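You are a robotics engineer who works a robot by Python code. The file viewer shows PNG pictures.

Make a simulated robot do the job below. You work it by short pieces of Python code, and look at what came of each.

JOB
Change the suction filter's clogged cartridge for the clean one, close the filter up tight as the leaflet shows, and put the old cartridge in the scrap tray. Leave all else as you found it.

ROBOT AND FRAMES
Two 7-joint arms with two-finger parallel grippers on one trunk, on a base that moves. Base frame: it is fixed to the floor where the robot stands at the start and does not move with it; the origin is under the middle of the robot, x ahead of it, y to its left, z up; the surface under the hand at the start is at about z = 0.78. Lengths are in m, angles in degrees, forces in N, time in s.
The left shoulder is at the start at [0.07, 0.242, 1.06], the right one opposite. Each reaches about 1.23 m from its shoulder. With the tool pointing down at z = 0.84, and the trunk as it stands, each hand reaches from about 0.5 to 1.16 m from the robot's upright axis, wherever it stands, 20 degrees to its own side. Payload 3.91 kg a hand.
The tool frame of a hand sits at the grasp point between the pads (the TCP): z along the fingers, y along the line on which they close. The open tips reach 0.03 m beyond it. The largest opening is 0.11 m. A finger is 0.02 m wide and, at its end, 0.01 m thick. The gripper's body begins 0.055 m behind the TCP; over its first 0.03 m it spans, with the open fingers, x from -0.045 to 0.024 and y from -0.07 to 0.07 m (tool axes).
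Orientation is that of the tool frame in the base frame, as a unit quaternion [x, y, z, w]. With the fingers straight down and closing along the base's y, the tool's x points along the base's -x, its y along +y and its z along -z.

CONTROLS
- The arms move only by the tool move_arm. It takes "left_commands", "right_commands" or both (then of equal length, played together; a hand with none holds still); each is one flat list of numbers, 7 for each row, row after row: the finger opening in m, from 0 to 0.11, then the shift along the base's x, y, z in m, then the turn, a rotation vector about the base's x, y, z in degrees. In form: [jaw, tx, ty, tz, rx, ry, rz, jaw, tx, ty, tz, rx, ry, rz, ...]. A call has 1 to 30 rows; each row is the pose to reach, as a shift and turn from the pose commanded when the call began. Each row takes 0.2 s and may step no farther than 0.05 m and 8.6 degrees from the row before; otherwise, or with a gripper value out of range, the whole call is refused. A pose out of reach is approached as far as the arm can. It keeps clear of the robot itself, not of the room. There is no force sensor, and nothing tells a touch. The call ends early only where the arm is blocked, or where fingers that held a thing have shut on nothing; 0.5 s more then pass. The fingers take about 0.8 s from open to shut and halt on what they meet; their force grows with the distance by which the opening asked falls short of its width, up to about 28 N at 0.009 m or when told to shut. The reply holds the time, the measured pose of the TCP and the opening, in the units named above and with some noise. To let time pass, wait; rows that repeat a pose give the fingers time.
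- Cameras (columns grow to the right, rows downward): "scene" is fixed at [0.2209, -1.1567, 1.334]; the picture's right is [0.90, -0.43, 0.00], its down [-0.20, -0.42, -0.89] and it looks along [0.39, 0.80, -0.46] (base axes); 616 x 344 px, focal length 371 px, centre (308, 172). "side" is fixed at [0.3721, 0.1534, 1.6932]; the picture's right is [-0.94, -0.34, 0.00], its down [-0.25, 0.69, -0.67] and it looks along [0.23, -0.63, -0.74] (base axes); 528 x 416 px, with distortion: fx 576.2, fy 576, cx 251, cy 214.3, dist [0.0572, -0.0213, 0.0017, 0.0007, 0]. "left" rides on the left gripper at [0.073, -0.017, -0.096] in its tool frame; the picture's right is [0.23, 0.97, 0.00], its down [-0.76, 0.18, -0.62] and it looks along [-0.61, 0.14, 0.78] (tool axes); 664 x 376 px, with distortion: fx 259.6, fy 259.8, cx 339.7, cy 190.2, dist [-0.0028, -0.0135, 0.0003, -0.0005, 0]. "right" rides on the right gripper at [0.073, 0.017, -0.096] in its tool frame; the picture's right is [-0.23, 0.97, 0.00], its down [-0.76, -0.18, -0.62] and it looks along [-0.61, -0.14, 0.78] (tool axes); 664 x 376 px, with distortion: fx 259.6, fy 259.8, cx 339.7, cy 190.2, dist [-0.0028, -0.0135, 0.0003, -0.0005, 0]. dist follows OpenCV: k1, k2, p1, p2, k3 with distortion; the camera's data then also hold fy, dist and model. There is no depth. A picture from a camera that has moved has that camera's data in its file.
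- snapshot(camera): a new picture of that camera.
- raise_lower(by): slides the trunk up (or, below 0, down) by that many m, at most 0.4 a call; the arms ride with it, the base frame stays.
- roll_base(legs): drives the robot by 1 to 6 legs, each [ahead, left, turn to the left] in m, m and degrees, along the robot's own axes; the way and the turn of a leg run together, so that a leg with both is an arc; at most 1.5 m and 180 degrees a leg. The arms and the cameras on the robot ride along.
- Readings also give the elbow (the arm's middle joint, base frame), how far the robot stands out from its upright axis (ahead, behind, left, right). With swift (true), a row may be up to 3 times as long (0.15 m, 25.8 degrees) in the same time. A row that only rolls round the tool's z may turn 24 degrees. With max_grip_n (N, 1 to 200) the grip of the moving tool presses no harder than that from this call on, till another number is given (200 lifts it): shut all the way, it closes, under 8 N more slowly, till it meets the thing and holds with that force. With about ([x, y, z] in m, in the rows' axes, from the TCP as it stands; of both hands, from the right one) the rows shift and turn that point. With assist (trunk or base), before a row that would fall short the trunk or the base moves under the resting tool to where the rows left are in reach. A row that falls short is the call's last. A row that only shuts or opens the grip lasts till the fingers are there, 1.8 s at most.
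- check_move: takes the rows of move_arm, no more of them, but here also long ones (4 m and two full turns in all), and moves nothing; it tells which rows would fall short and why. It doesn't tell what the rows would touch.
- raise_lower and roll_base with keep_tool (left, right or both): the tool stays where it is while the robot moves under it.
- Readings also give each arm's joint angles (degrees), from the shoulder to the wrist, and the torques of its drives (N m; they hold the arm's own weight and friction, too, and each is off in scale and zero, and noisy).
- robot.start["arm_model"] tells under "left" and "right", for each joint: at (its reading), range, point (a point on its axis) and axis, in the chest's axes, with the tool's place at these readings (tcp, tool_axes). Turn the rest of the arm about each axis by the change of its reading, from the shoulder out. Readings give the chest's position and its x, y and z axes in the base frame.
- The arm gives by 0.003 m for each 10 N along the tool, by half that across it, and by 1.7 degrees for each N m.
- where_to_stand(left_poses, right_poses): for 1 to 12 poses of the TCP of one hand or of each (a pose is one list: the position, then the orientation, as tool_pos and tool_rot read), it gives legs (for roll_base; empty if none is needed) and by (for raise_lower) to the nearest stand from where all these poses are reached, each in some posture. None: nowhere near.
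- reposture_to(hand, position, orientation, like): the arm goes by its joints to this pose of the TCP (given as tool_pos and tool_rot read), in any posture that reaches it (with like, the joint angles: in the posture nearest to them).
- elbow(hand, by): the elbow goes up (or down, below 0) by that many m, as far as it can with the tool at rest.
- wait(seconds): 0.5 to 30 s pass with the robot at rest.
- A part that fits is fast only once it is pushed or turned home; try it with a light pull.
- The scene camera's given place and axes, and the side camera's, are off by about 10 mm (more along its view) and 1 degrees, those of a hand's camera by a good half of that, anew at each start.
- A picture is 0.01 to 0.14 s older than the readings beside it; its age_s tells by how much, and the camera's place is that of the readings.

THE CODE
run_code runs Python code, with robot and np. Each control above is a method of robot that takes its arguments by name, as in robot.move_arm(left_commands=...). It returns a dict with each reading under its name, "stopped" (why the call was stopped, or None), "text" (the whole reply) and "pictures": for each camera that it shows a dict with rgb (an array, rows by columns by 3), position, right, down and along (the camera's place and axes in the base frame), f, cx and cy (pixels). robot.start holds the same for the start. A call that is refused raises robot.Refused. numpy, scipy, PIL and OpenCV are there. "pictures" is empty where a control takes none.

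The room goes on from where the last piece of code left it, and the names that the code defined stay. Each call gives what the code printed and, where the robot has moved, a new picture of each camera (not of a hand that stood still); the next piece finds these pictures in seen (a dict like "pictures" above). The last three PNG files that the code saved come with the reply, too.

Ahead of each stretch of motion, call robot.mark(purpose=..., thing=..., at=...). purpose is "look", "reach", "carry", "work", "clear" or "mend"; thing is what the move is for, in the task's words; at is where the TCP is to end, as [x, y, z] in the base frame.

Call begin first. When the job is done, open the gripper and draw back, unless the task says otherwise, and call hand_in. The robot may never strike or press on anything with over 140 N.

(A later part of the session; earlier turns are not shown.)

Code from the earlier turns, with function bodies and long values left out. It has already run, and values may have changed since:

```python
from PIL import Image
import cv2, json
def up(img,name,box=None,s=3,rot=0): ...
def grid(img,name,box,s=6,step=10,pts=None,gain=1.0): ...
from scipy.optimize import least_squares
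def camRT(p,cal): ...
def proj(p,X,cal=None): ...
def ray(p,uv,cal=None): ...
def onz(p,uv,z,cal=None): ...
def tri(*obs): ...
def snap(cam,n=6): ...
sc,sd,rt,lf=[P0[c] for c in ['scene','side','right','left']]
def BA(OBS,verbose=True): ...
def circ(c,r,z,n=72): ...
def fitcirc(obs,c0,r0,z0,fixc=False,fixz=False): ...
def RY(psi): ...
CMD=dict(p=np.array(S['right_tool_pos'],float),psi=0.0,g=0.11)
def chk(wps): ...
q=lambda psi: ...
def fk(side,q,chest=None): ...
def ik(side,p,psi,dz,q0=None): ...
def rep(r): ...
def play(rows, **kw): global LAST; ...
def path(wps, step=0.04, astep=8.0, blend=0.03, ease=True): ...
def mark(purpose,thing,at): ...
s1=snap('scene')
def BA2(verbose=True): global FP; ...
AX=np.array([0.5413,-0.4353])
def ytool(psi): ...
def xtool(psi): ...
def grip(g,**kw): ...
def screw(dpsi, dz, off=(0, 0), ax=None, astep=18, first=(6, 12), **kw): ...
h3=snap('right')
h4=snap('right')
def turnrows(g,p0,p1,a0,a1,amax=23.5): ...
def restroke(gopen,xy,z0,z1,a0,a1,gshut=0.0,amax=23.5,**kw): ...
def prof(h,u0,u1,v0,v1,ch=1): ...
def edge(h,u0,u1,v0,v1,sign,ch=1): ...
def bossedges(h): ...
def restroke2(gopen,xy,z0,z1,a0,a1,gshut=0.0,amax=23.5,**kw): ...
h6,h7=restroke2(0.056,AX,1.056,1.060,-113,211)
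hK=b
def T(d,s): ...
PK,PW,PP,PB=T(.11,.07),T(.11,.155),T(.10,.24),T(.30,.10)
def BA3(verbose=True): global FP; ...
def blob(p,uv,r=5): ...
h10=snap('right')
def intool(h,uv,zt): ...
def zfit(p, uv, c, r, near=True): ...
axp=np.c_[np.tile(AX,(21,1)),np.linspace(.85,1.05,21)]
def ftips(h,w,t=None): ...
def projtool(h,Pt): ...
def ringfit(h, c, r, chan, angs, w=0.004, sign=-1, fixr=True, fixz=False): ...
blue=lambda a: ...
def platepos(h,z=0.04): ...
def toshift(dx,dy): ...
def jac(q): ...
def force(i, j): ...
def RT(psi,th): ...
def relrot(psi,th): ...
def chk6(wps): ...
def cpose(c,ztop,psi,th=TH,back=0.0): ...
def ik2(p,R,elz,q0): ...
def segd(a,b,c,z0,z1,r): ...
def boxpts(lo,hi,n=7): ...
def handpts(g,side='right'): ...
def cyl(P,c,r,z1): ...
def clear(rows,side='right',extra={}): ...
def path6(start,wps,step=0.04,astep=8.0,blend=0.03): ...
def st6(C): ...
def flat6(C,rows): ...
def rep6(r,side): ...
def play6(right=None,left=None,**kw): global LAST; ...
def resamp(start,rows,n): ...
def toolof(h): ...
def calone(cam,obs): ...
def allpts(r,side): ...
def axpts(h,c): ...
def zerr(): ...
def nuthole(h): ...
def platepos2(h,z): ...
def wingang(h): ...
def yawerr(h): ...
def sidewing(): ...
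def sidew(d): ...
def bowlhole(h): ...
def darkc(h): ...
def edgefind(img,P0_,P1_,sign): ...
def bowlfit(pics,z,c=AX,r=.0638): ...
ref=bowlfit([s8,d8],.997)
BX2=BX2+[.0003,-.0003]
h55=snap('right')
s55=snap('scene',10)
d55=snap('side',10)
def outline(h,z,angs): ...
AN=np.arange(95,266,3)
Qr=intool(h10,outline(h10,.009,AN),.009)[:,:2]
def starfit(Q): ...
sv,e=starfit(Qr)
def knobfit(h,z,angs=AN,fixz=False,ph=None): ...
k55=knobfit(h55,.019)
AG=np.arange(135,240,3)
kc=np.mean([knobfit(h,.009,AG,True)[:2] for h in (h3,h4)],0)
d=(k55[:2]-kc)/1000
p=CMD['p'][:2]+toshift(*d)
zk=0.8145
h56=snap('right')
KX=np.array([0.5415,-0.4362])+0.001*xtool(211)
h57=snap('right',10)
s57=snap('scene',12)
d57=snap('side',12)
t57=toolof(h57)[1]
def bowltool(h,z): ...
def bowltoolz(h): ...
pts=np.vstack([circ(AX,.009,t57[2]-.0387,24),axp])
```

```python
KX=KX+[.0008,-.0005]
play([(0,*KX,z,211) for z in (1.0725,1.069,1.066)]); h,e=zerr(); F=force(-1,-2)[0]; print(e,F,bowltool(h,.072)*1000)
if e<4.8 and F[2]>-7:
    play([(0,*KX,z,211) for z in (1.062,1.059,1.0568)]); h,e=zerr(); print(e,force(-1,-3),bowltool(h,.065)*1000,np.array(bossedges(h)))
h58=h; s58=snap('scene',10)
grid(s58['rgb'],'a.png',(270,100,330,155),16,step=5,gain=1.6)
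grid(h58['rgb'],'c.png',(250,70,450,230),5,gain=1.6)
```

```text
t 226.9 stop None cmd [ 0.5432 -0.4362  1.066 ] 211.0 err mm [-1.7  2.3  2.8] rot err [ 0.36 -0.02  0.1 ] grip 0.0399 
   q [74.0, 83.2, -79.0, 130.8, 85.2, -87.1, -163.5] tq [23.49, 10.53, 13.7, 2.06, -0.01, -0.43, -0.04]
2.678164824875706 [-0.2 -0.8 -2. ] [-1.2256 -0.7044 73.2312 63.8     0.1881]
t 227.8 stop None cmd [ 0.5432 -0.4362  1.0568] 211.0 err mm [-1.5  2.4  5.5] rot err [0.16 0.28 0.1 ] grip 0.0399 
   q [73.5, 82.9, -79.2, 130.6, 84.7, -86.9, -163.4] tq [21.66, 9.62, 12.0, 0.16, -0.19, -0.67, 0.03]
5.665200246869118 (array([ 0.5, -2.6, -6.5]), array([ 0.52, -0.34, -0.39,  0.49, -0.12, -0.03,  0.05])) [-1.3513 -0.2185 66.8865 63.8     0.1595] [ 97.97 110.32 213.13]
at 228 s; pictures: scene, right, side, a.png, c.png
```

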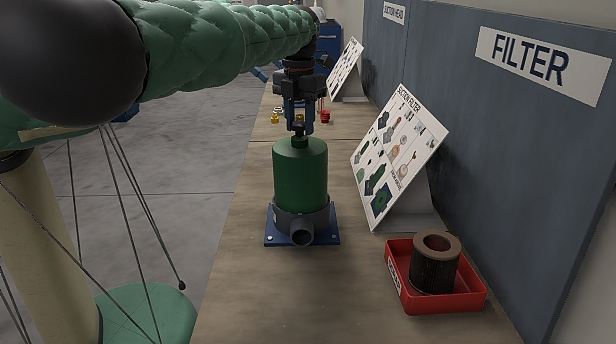

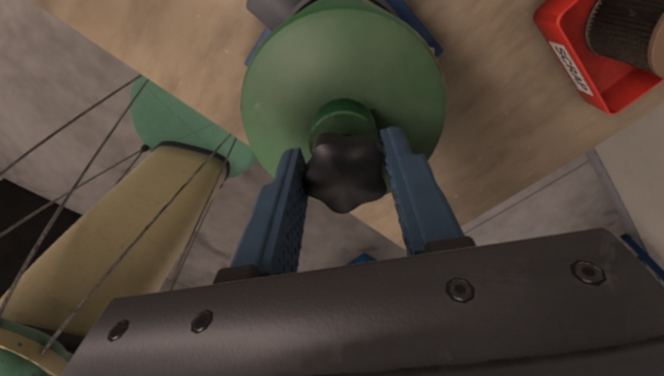

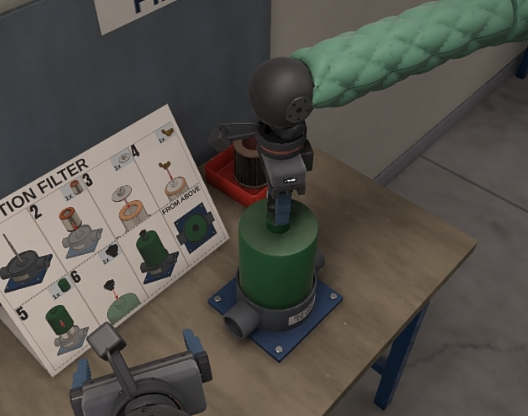

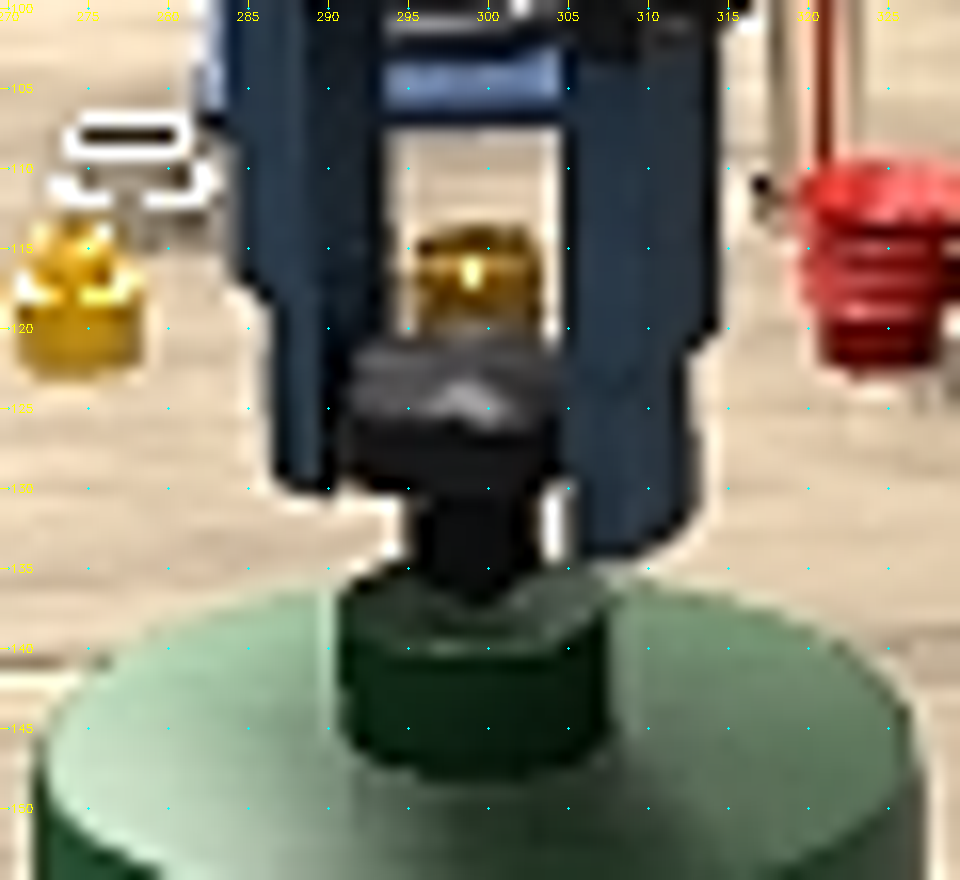

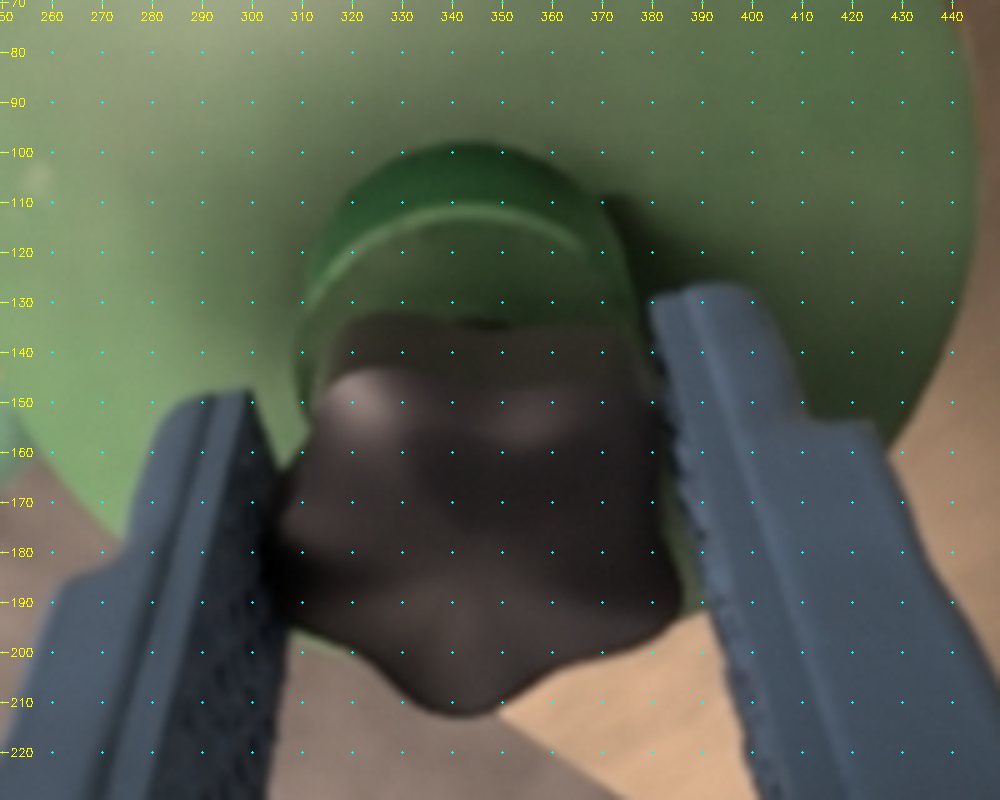

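```python
mark('work','star knob: screw down tight',(*AX,1.057))
screw(-324,-0.0006,off=(0.0018,0),ax=np.array([0.5415,-0.4368]),astep=22,first=(8,14))
b=snap('right'); eb=np.array(bossedges(b)); print('>>1',bowltool(b,.065)*1000,eb,eb[2]-eb[1],force(-1,-4))
KX=np.array([0.5412,-0.4365])
a,b=restroke2(0.056,KX,1.0565,1.0552,211,-113); print('>>2',bowltool(a,.064)*1000,bowltool(b,.064)*1000,np.array(bossedges(a)),np.array(bossedges(b)))
a,b=restroke2(0.056,KX,1.0556,1.0543,211,-113); eb=np.array(bossedges(b)); print('>>3',bowltool(a,.064)*1000,bowltool(b,.064)*1000,np.array(bossedges(a)),eb,eb[2]-eb[1],knobfit(a,.009,AG,True),knobfit(b,.009,AG,True))
s_=snap('scene',10); grid(s_['rgb'],'a.png',(280,112,320,155),22,step=5,gain=1.8)
grid(b['rgb'],'c.png',(250,70,450,230),5,gain=1.6)
```

```text
t 231.4 stop None cmd [ 0.5422 -0.4351  1.0562] -113.0 err mm [-0.9  2.   5.4] rot err [-0.06  0.51 -0.  ] grip 0.0399 
   q [71.5, 82.8, -77.4, 130.6, 84.5, -87.2, 160.6] tq [19.19, 11.85, 12.53, -0.86, -1.08, -0.08, -0.11]
>>1 [-0.2822  0.3578 65.8434 63.8     0.1221] [ 98.44 110.85 213.02] 102.17000000000002 (array([ 5. , -3.6, -9.8]), array([-1.47,  2.39,  0.58,  1.54, -0.25,  0.13, -0.09]))
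t 236.0 stop None cmd [ 0.5412 -0.4365  1.0565] 211.0 err mm [-1.8  1.   3.6] rot err [0.27 0.31 0.1 ] grip 0.0399 
   q [72.0, 83.2, -78.1, 130.8, 84.4, -86.6, -163.7] tq [22.29, 11.45, 13.44, 0.88, -0.51, -0.53, 0.06]
[ 0.5395 -0.4371  1.0599]
t 239.2 stop None cmd [ 0.5412 -0.4365  1.0552] -113.0 err mm [-1.2  1.1  4.3] rot err [0.06 0.32 0.25] grip 0.0399 
   q [71.8, 83.1, -77.8, 130.7, 84.4, -86.9, 160.2] tq [21.26, 10.69, 12.5, -0.59, -0.19, -0.49, 0.01]
[ 0.5397 -0.4372  1.0588]
>>2 [ 1.1857 -0.1202 64.508  63.8     0.1222] [ 1.871   0.3153 63.8345 63.8     0.134 ] [ 95.76 108.15 205.56] [ 96.1  108.35 205.35]
t 243.9 stop None cmd [ 0.5412 -0.4365  1.0556] 211.0 err mm [-1.1  2.1  2.6] rot err [-0.   -0.    0.32] grip 0.0405 
   q [72.1, 83.2, -78.5, 130.9, 84.0, -86.5, -163.5] tq [23.65, 10.94, 14.79, 0.14, -0.23, -0.15, -0.07]
[ 0.5387 -0.4358  1.057 ]
t 247.2 stop None cmd [ 0.5412 -0.4365  1.0543] -113.0 err mm [-1.5  1.9  2.4] rot err [-0.13 -0.22 -0.26] grip 0.0404 
   q [68.4, 83.1, -74.6, 131.0, 83.5, -86.9, 160.9] tq [24.39, 13.32, 15.21, -0.16, -0.17, -0.78, -0.02]
[ 0.5399 -0.4363  1.0568]
>>3 [ 1.3796 -0.5468 62.2929 63.8     0.117 ] [ 1.9365 -0.2167 61.4675 63.8     0.173 ] [ 96.84 109.28 213.36] [ 97.01 109.46 213.21] 103.75000000000001 [-0.1337 -0.2807  8.9972 54.5217  0.0701] [-0.0781 -0.1574  9.     55.2731  0.0565]
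at 247 s; pictures: scene, right, side, a.png, c.png
```

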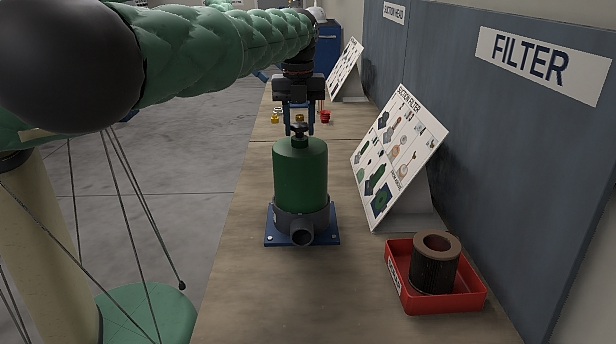

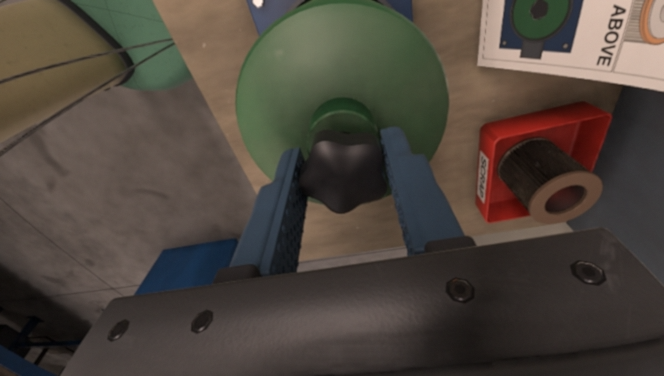

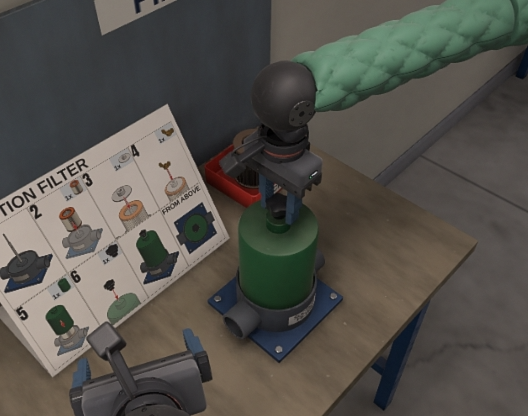

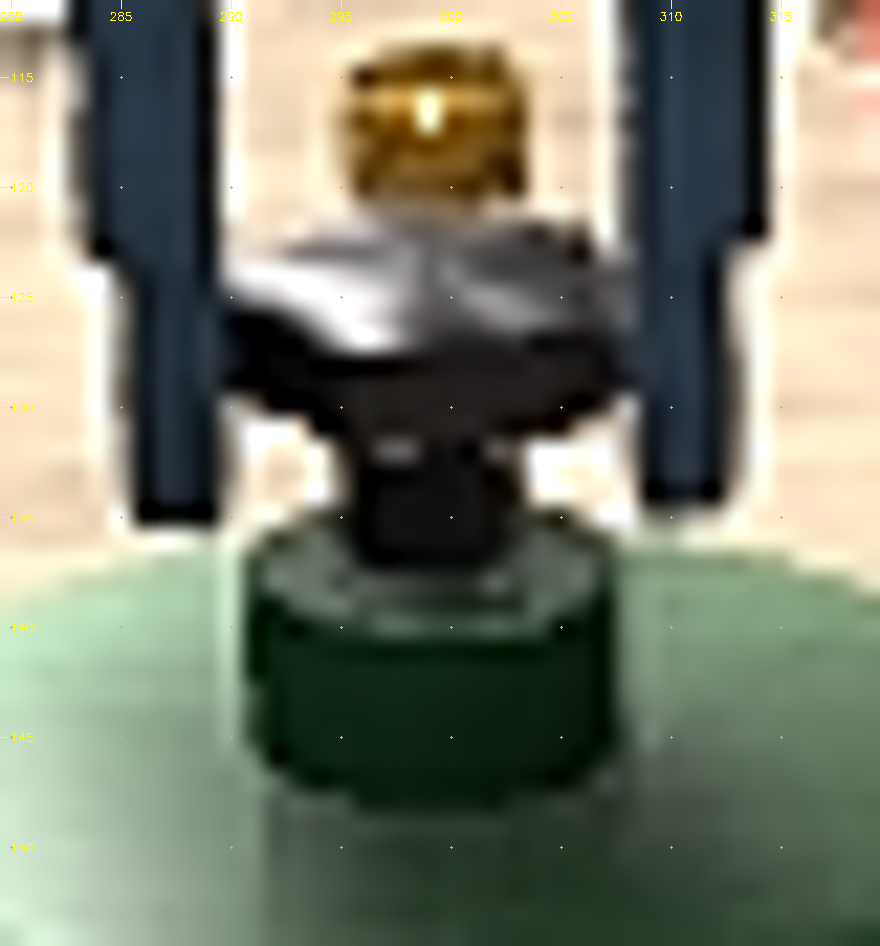

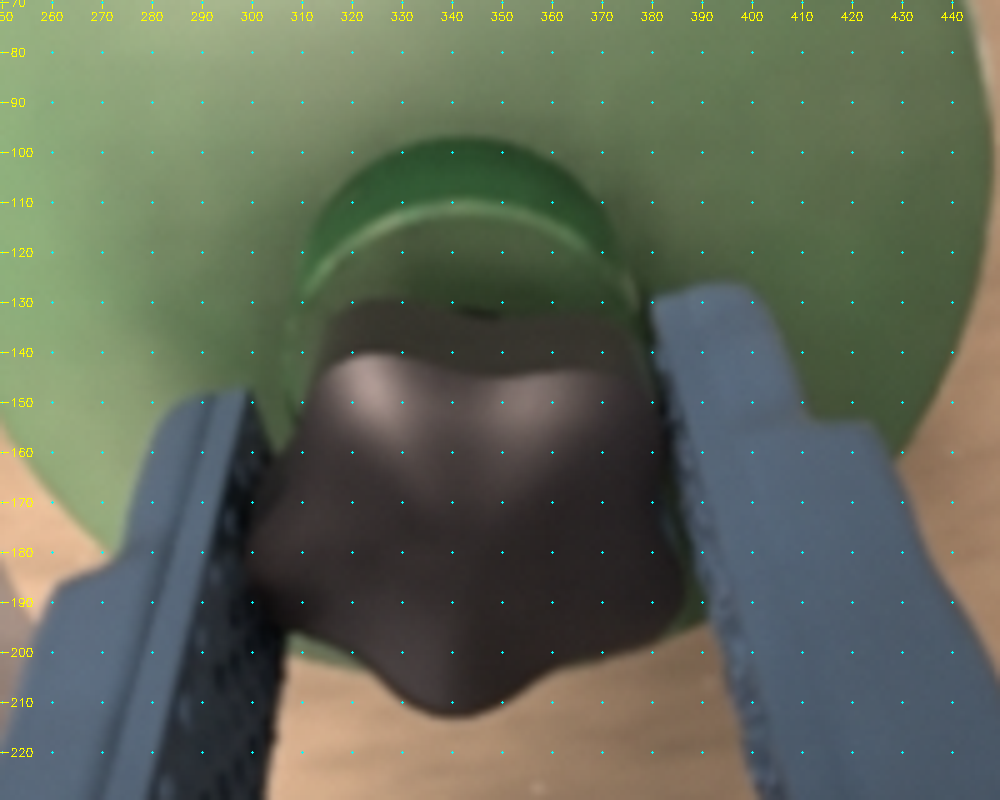

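```python
s59=s_
def vedge(p,u0,u1,v0,v1,sign):
    img=p['rgb'].mean(2); return np.mean([edgefind(img,np.array([u,v0],float),np.array([u,v1],float),sign)[1] for u in range(u0,u1+1)]).round(2)
a,b=restroke2(0.056,KX,1.0555,1.0540,211,-113); print('>>4',bowltool(a,.064)*1000,bowltool(b,.064)*1000,knobfit(a,.009,AG,True),knobfit(b,.009,AG,True))
s60=snap('scene',12); d60=snap('side',12)
for n,p in (('start',sc),('s1',s1),('placed',s58),('3',s59),('4',s60)): print(n,vedge(p,297,301,134.5,139.5,1),vedge(p,297,301,125.5,131,-1))
grid(s60['rgb'],'a.png',(280,112,320,155),22,step=5,gain=1.8)
grid(d60['rgb'],'b.png',(255,185,300,240),18,step=5,gain=1.8)
```

```text
t 251.7 stop None cmd [ 0.5412 -0.4365  1.0555] 211.0 err mm [-1.7  2.1  1.6] rot err [0.08 0.14 0.1 ] grip 0.04 
   q [72.1, 83.1, -78.4, 130.8, 84.0, -86.6, -163.5] tq [24.77, 11.91, 15.3, -1.15, -0.71, -0.08, -0.05]
[ 0.5391 -0.4368  1.0565]
t 255.1 stop None cmd [ 0.5412 -0.4365  1.054 ] -113.0 err mm [-1.4  1.8  2.2] rot err [-0.06  0.1  -0.1 ] grip 0.04 
   q [67.9, 83.0, -74.1, 130.9, 83.5, -87.0, 160.8] tq [24.13, 11.63, 15.01, 2.23, 0.12, 0.11, -0.05]
[ 0.5403 -0.4363  1.0558]
>>4 [ 1.3075 -0.433  61.6209 63.8     0.1224] [ 2.0536 -0.1011 60.9564 63.8     0.1478] [ 0.3358 -0.0345  9.     17.5609  0.0687] [ 0.4653  0.0153  4.6681 18.0272  0.0841]
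start 138.84 127.94
s1 138.72 127.84
placed 137.3 126.11
3 137.46 126.99
4 138.51 127.53
at 255 s; pictures: scene, side, a.png, b.png
```

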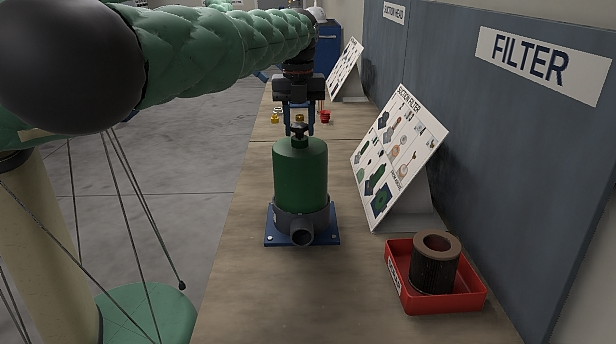

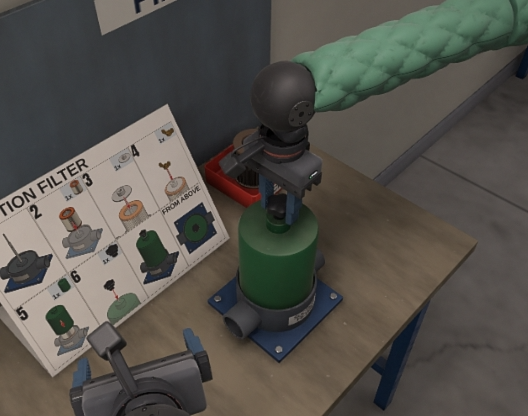

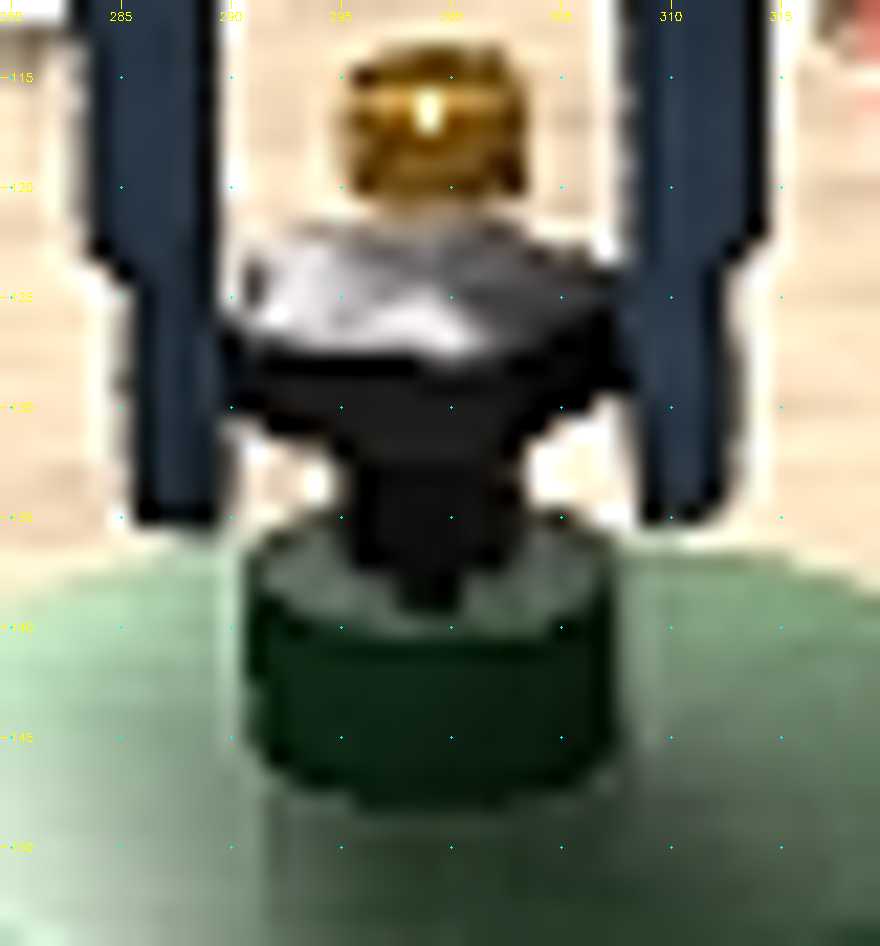

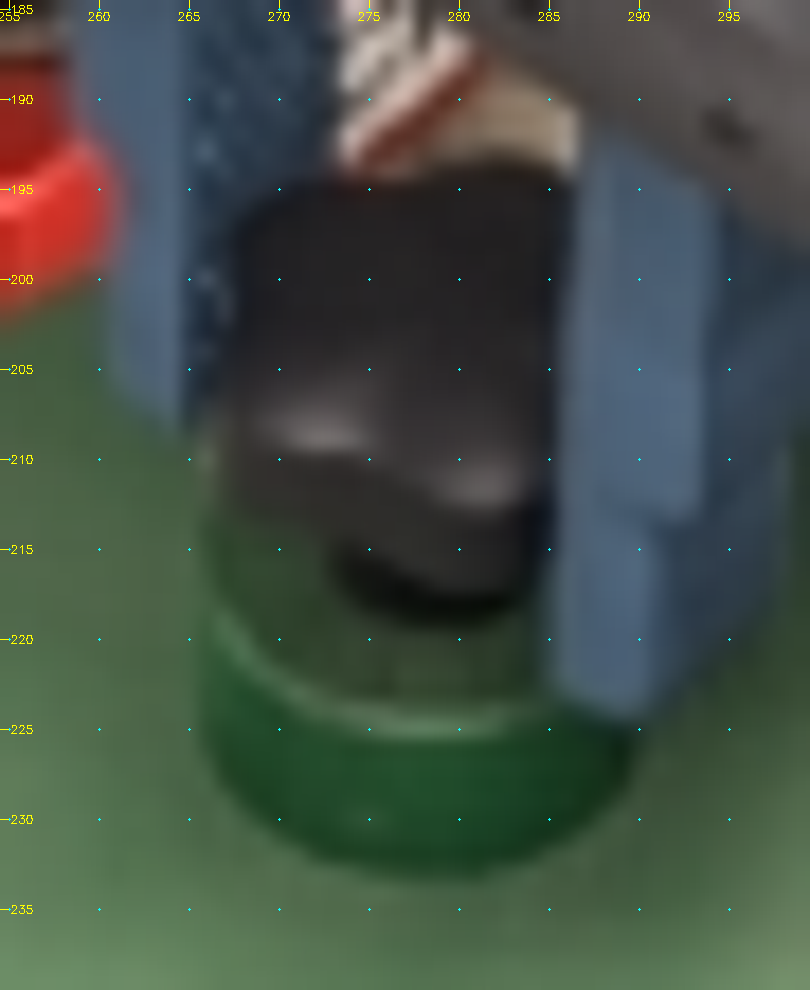

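```python
KX=np.array([0.5415,-0.4364])
play([(0.056,*CMD['p'],CMD['psi'])]+turnrows(0.056,CMD['p'],(*KX,1.0548),-113,211)+[(0,*KX,1.0548,211)]+turnrows(0,(*KX,1.0548),(*KX,1.0544),211,101))
def kstate():
    h=snap('right',4); k=knobfit(h,.009,AG,True); ye=yawerr(h); tq=LAST['right_joint torques'][6]; print('   psi',CMD['psi'],'phase',k[3].round(1),'yawerr',round(ye,2),'tq',tq); return h,k[3],ye,tq
h,ph0,ye,tq=kstate()
for i in range(10):
    if (tq+ye/1.7)/2>0.22: break
    ps=CMD['psi']; play([(0,*CMD['p'],ps-10),(0,*(CMD['p']-[0,0,.00006]),ps-20)])
    h,phs,ye,tq=kstate()
    if abs(phs-ph0)>4: break
grid(h['rgb'],'c.png',(250,70,450,230),5,gain=1.6)
```

```text
t 260.7 stop None cmd [ 0.5415 -0.4364  1.0544] 101.0 err mm [-1.4  1.6  2.2] rot err [ 0.25 -0.06  0.12] grip 0.04 
   q [70.5, 83.2, -76.8, 130.9, 83.9, -86.5, -53.5] tq [22.53, 12.26, 15.3, 0.42, -0.23, -0.93, 0.15]
   psi 101.0 phase 55.1 yawerr 0.13 tq 0.15
t 261.5 stop None cmd [ 0.5415 -0.4364  1.0543] 81.0 err mm [-1.4  1.6  2.3] rot err [ 0.24 -0.1   0.08] grip 0.04 
   q [69.6, 83.1, -75.9, 130.9, 83.8, -86.6, -33.5] tq [22.55, 11.74, 13.49, 0.96, -0.28, -0.76, -0.18]
   psi 81.0 phase 57.0 yawerr 0.08 tq -0.18
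t 262.3 stop None cmd [ 0.5415 -0.4364  1.0543] 61.0 err mm [-1.3  1.6  2.2] rot err [ 0.06 -0.1   0.34] grip 0.04 
   q [71.3, 83.2, -77.7, 130.9, 83.8, -86.4, -13.6] tq [23.87, 12.16, 15.45, 0.57, -0.17, -0.6, 0.25]
   psi 61.0 phase 57.6 yawerr 0.34 tq 0.25
at 262 s; pictures: scene, right, side, c.png
```

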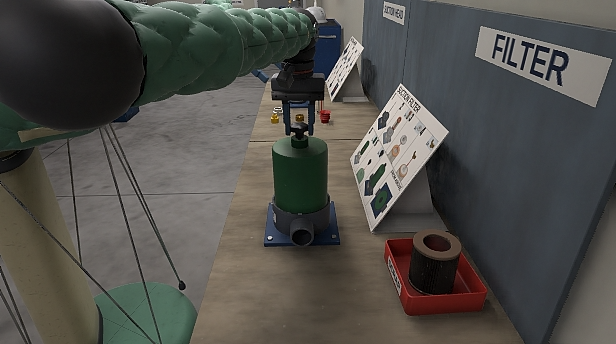

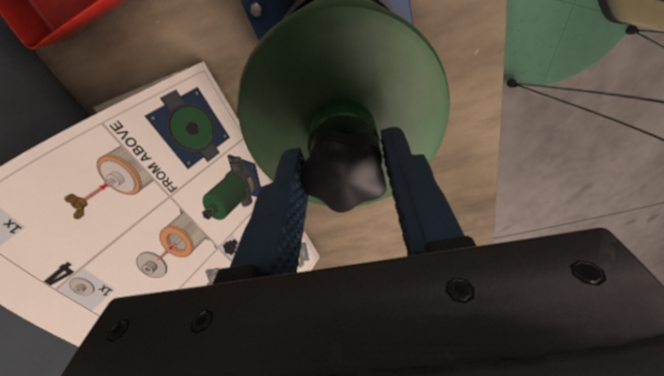

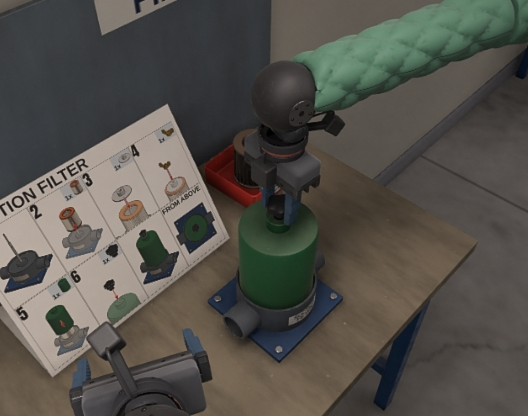

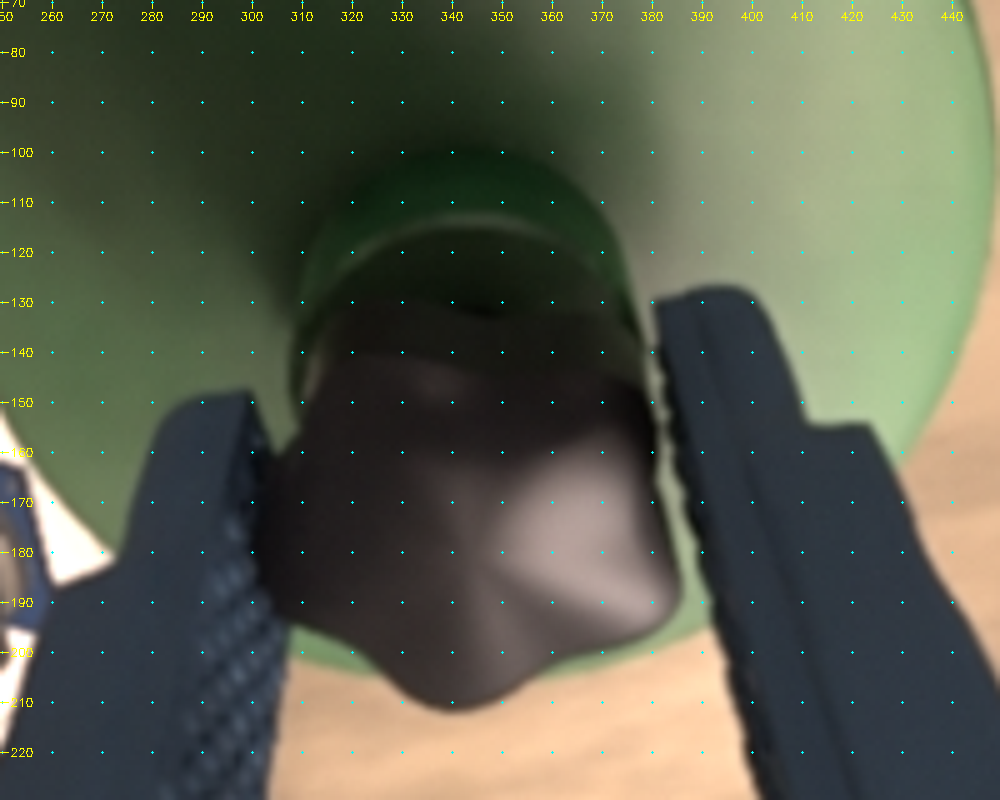

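```python
def lobeu(h):
    row=h['rgb'][207:209,318:368].mean((0,2)); th=(row.min()+np.percentile(row,85))/2; m=np.clip(th-row,0,None); m=np.minimum(m,m.max()*.5); return round(float((m*np.arange(318,368)).sum()/m.sum()),2)
u0=lobeu(h); print(u0)
for i in range(5):
    ps=CMD['psi']; play([(0,*CMD['p'],ps-5),(0,*CMD['p'],ps-10)])
    h,phs,ye,tq=kstate(); u=lobeu(h); print('   lobe',u)
    if (tq+ye/1.7)/2>0.58 or abs(u-u0)>3: break
grid(h['rgb'],'c.png',(250,70,450,230),5,gain=1.6)
```

```text
340.67
t 263.1 stop None cmd [ 0.5415 -0.4364  1.0543] 51.0 err mm [-1.3  1.6  2.2] rot err [ 0.1  -0.21  0.7 ] grip 0.04 
   q [70.9, 83.2, -77.2, 130.9, 83.7, -86.5, -4.0] tq [23.53, 12.05, 14.59, -0.42, -0.57, -0.58, 0.44]
   psi 51.0 phase 57.9 yawerr 0.64 tq 0.44
   lobe 340.68
t 263.8 stop None cmd [ 0.5415 -0.4364  1.0543] 41.0 err mm [-1.3  1.6  2.2] rot err [ 0.08 -0.21  0.84] grip 0.04 
   q [70.4, 83.2, -76.7, 130.9, 83.7, -86.5, 5.9] tq [22.12, 13.21, 13.91, 0.05, 0.28, -0.64, 0.28]
   psi 41.0 phase 58.1 yawerr 0.8 tq 0.28
   lobe 341.47
t 264.5 stop None cmd [ 0.5415 -0.4364  1.0543] 31.0 err mm [-1.4  1.5  2.2] rot err [ 0.17 -0.19  1.27] grip 0.04 
   q [70.0, 83.2, -76.2, 130.9, 83.8, -86.5, 15.3] tq [22.33, 12.69, 13.94, -0.36, -0.03, -0.82, 0.82]
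   psi 31.0 phase 56.2 yawerr 1.26 tq 0.82
   lobe 337.7
at 264 s; pictures: scene, right, side, c.png
```

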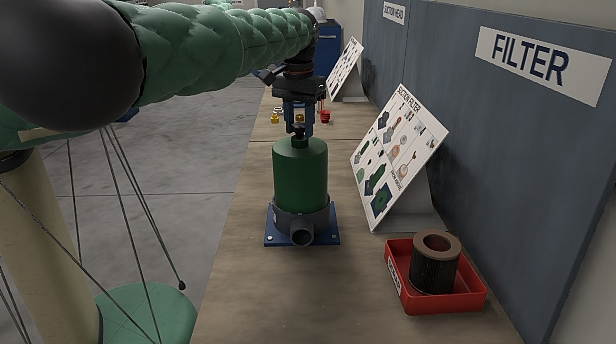

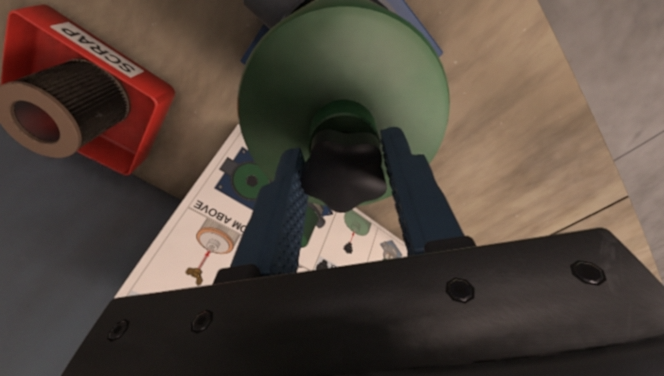

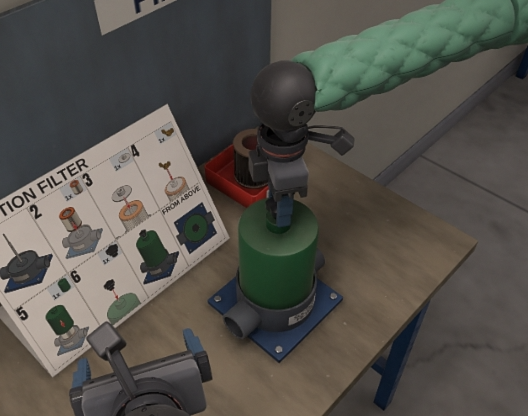

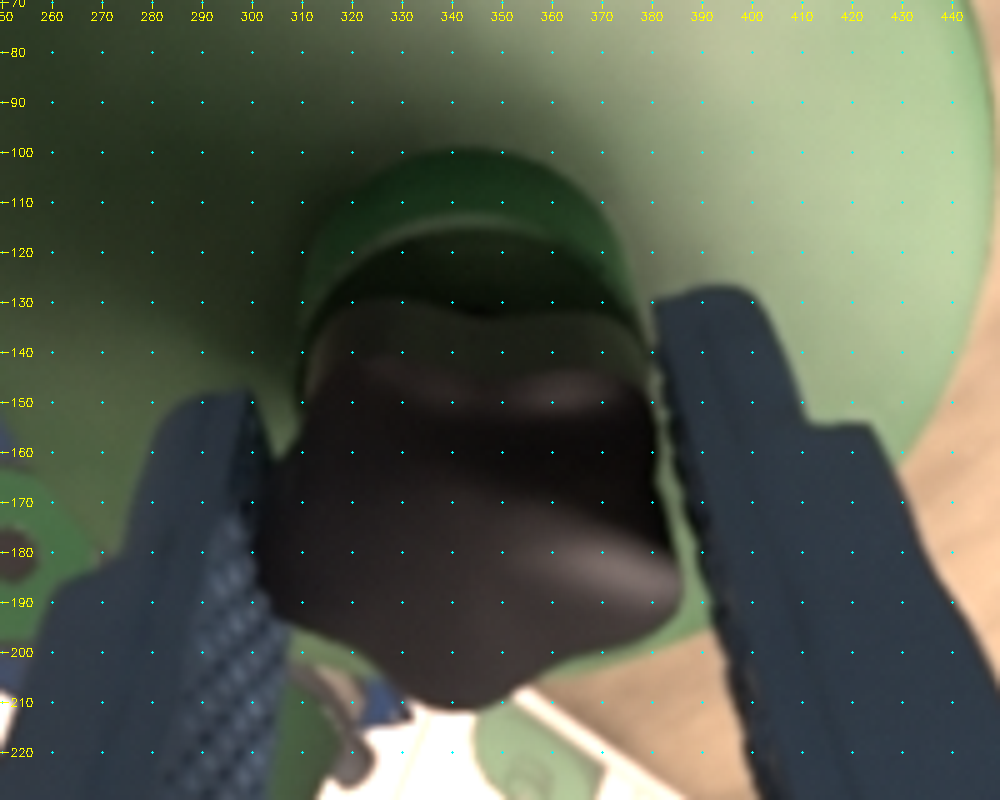

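```python
hA=h
for i in range(2):
    ps=CMD['psi']; play([(0,*CMD['p'],ps-4),(0,*CMD['p'],ps-8)])
    h,phs,ye,tq=kstate()
    if (tq+ye/1.7)/2>1.0: break
grid(h['rgb'],'c.png',(250,70,450,230),5,gain=1.6)
```

```text
t 265.2 stop None cmd [ 0.5415 -0.4364  1.0543] 23.0 err mm [-1.5  1.4  2.1] rot err [0.2  0.16 1.6 ] grip 0.04 
   q [69.6, 83.0, -75.9, 130.7, 84.0, -86.8, 23.0] tq [23.13, 13.64, 14.11, -1.87, -1.01, -0.22, 1.1]
   psi 23.0 phase 54.5 yawerr 1.54 tq 1.1
at 265 s; pictures: scene, right, side, c.png
```

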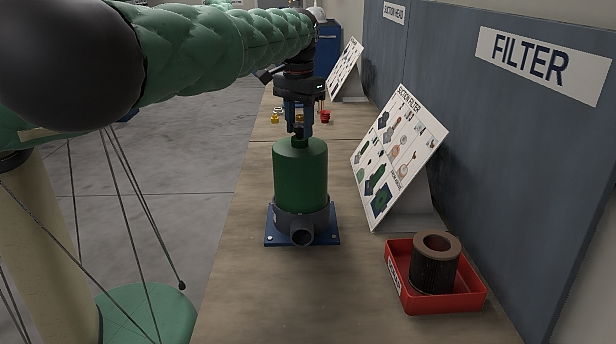

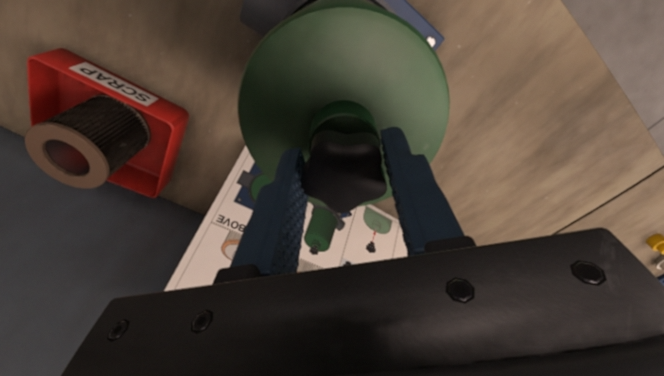

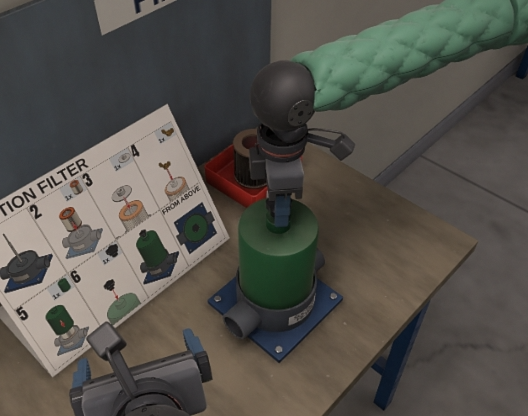

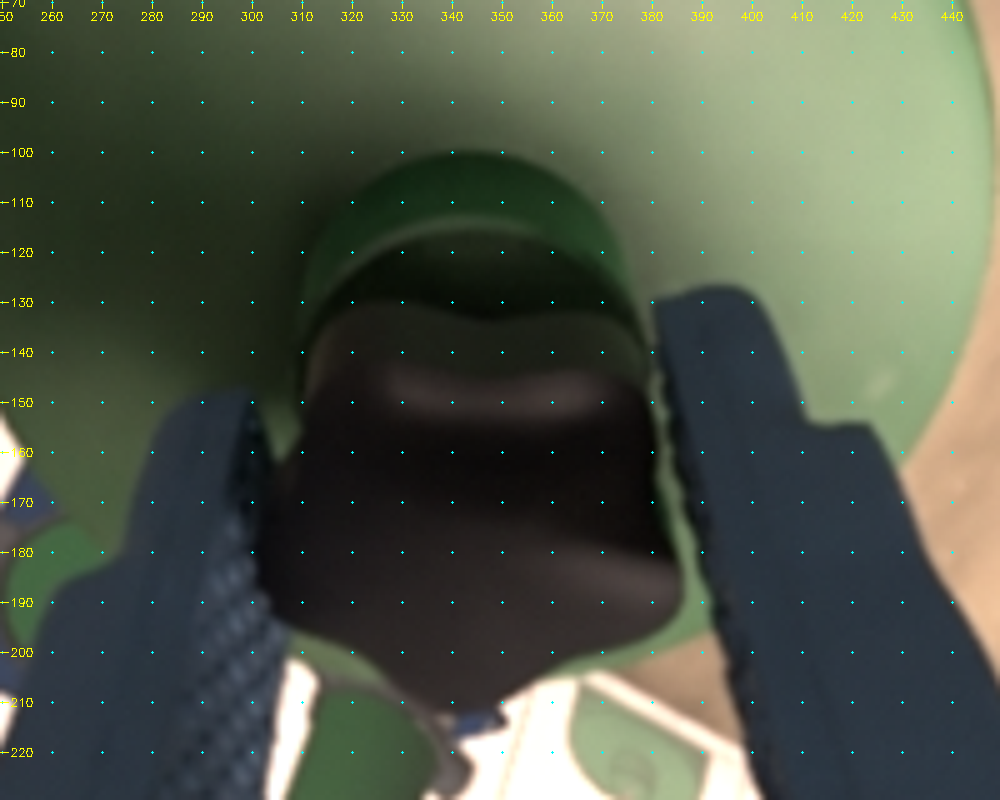

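```python
mark('clear','star knob',(0.56,-0.58,1.21))
grip(0.075)
play(path([(0.09,*KX,1.17,20),(0.11,0.56,-0.58,1.21,5)],step=.04,blend=.06))
sE=snap('scene',12); dE=snap('side',12); lE=snap('left',8)
print('bowl',bowlfit([sE,dE],.998)-ref,'knob edges',vedge(sE,297,301,134.5,139.5,1),vedge(sE,297,301,125.5,131,-1),'start',vedge(sc,297,301,134.5,139.5,1),vedge(sc,297,301,125.5,131,-1))
def pair(a,b,box,s,g,name):
    x0,y0,x1,y1=box; Image.fromarray(np.hstack([cv2.resize(np.clip(p['rgb'][y0:y1,x0:x1]*g,0,255).astype(np.uint8),None,fx=s,fy=s,interpolation=cv2.INTER_CUBIC) for p in (a,b)])).save(name)
pair(sc,sE,(235,70,500,344),3,1.3,'a.png'); pair(sd,dE,(195,120,355,370),4,1.4,'b.png'); pair(sc,sE,(280,112,320,155),16,1.8,'c.png')
```

```text
t 266.1 stop None cmd [ 0.5415 -0.4364  1.0543] 23.0 err mm [-0.6  0.8  3.6] rot err [-0.09 -0.14 -0.04] grip 0.075 
   q [69.6, 83.1, -75.9, 130.9, 83.5, -86.7, 24.6] tq [23.98, 12.44, 14.27, 2.3, 0.15, -0.33, 0.07]
t 268.1 stop None cmd [ 0.56 -0.58  1.21] 5.0 err mm [ 2.2 -0.5  3. ] rot err [-0.11 -0.12  0.04] grip 0.1103 
   q [79.4, 90.1, -67.6, 119.0, 95.3, -100.0, 24.3] tq [19.96, 8.97, 15.64, -1.92, 0.18, -0.51, -0.04]
bowl [ 0.3864  0.2109 -0.123   0.4318 -0.077 ] knob edges 138.82 127.72 start 138.84 127.94
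at 268 s; pictures: scene, right, side, a.png, b.png, c.png
```

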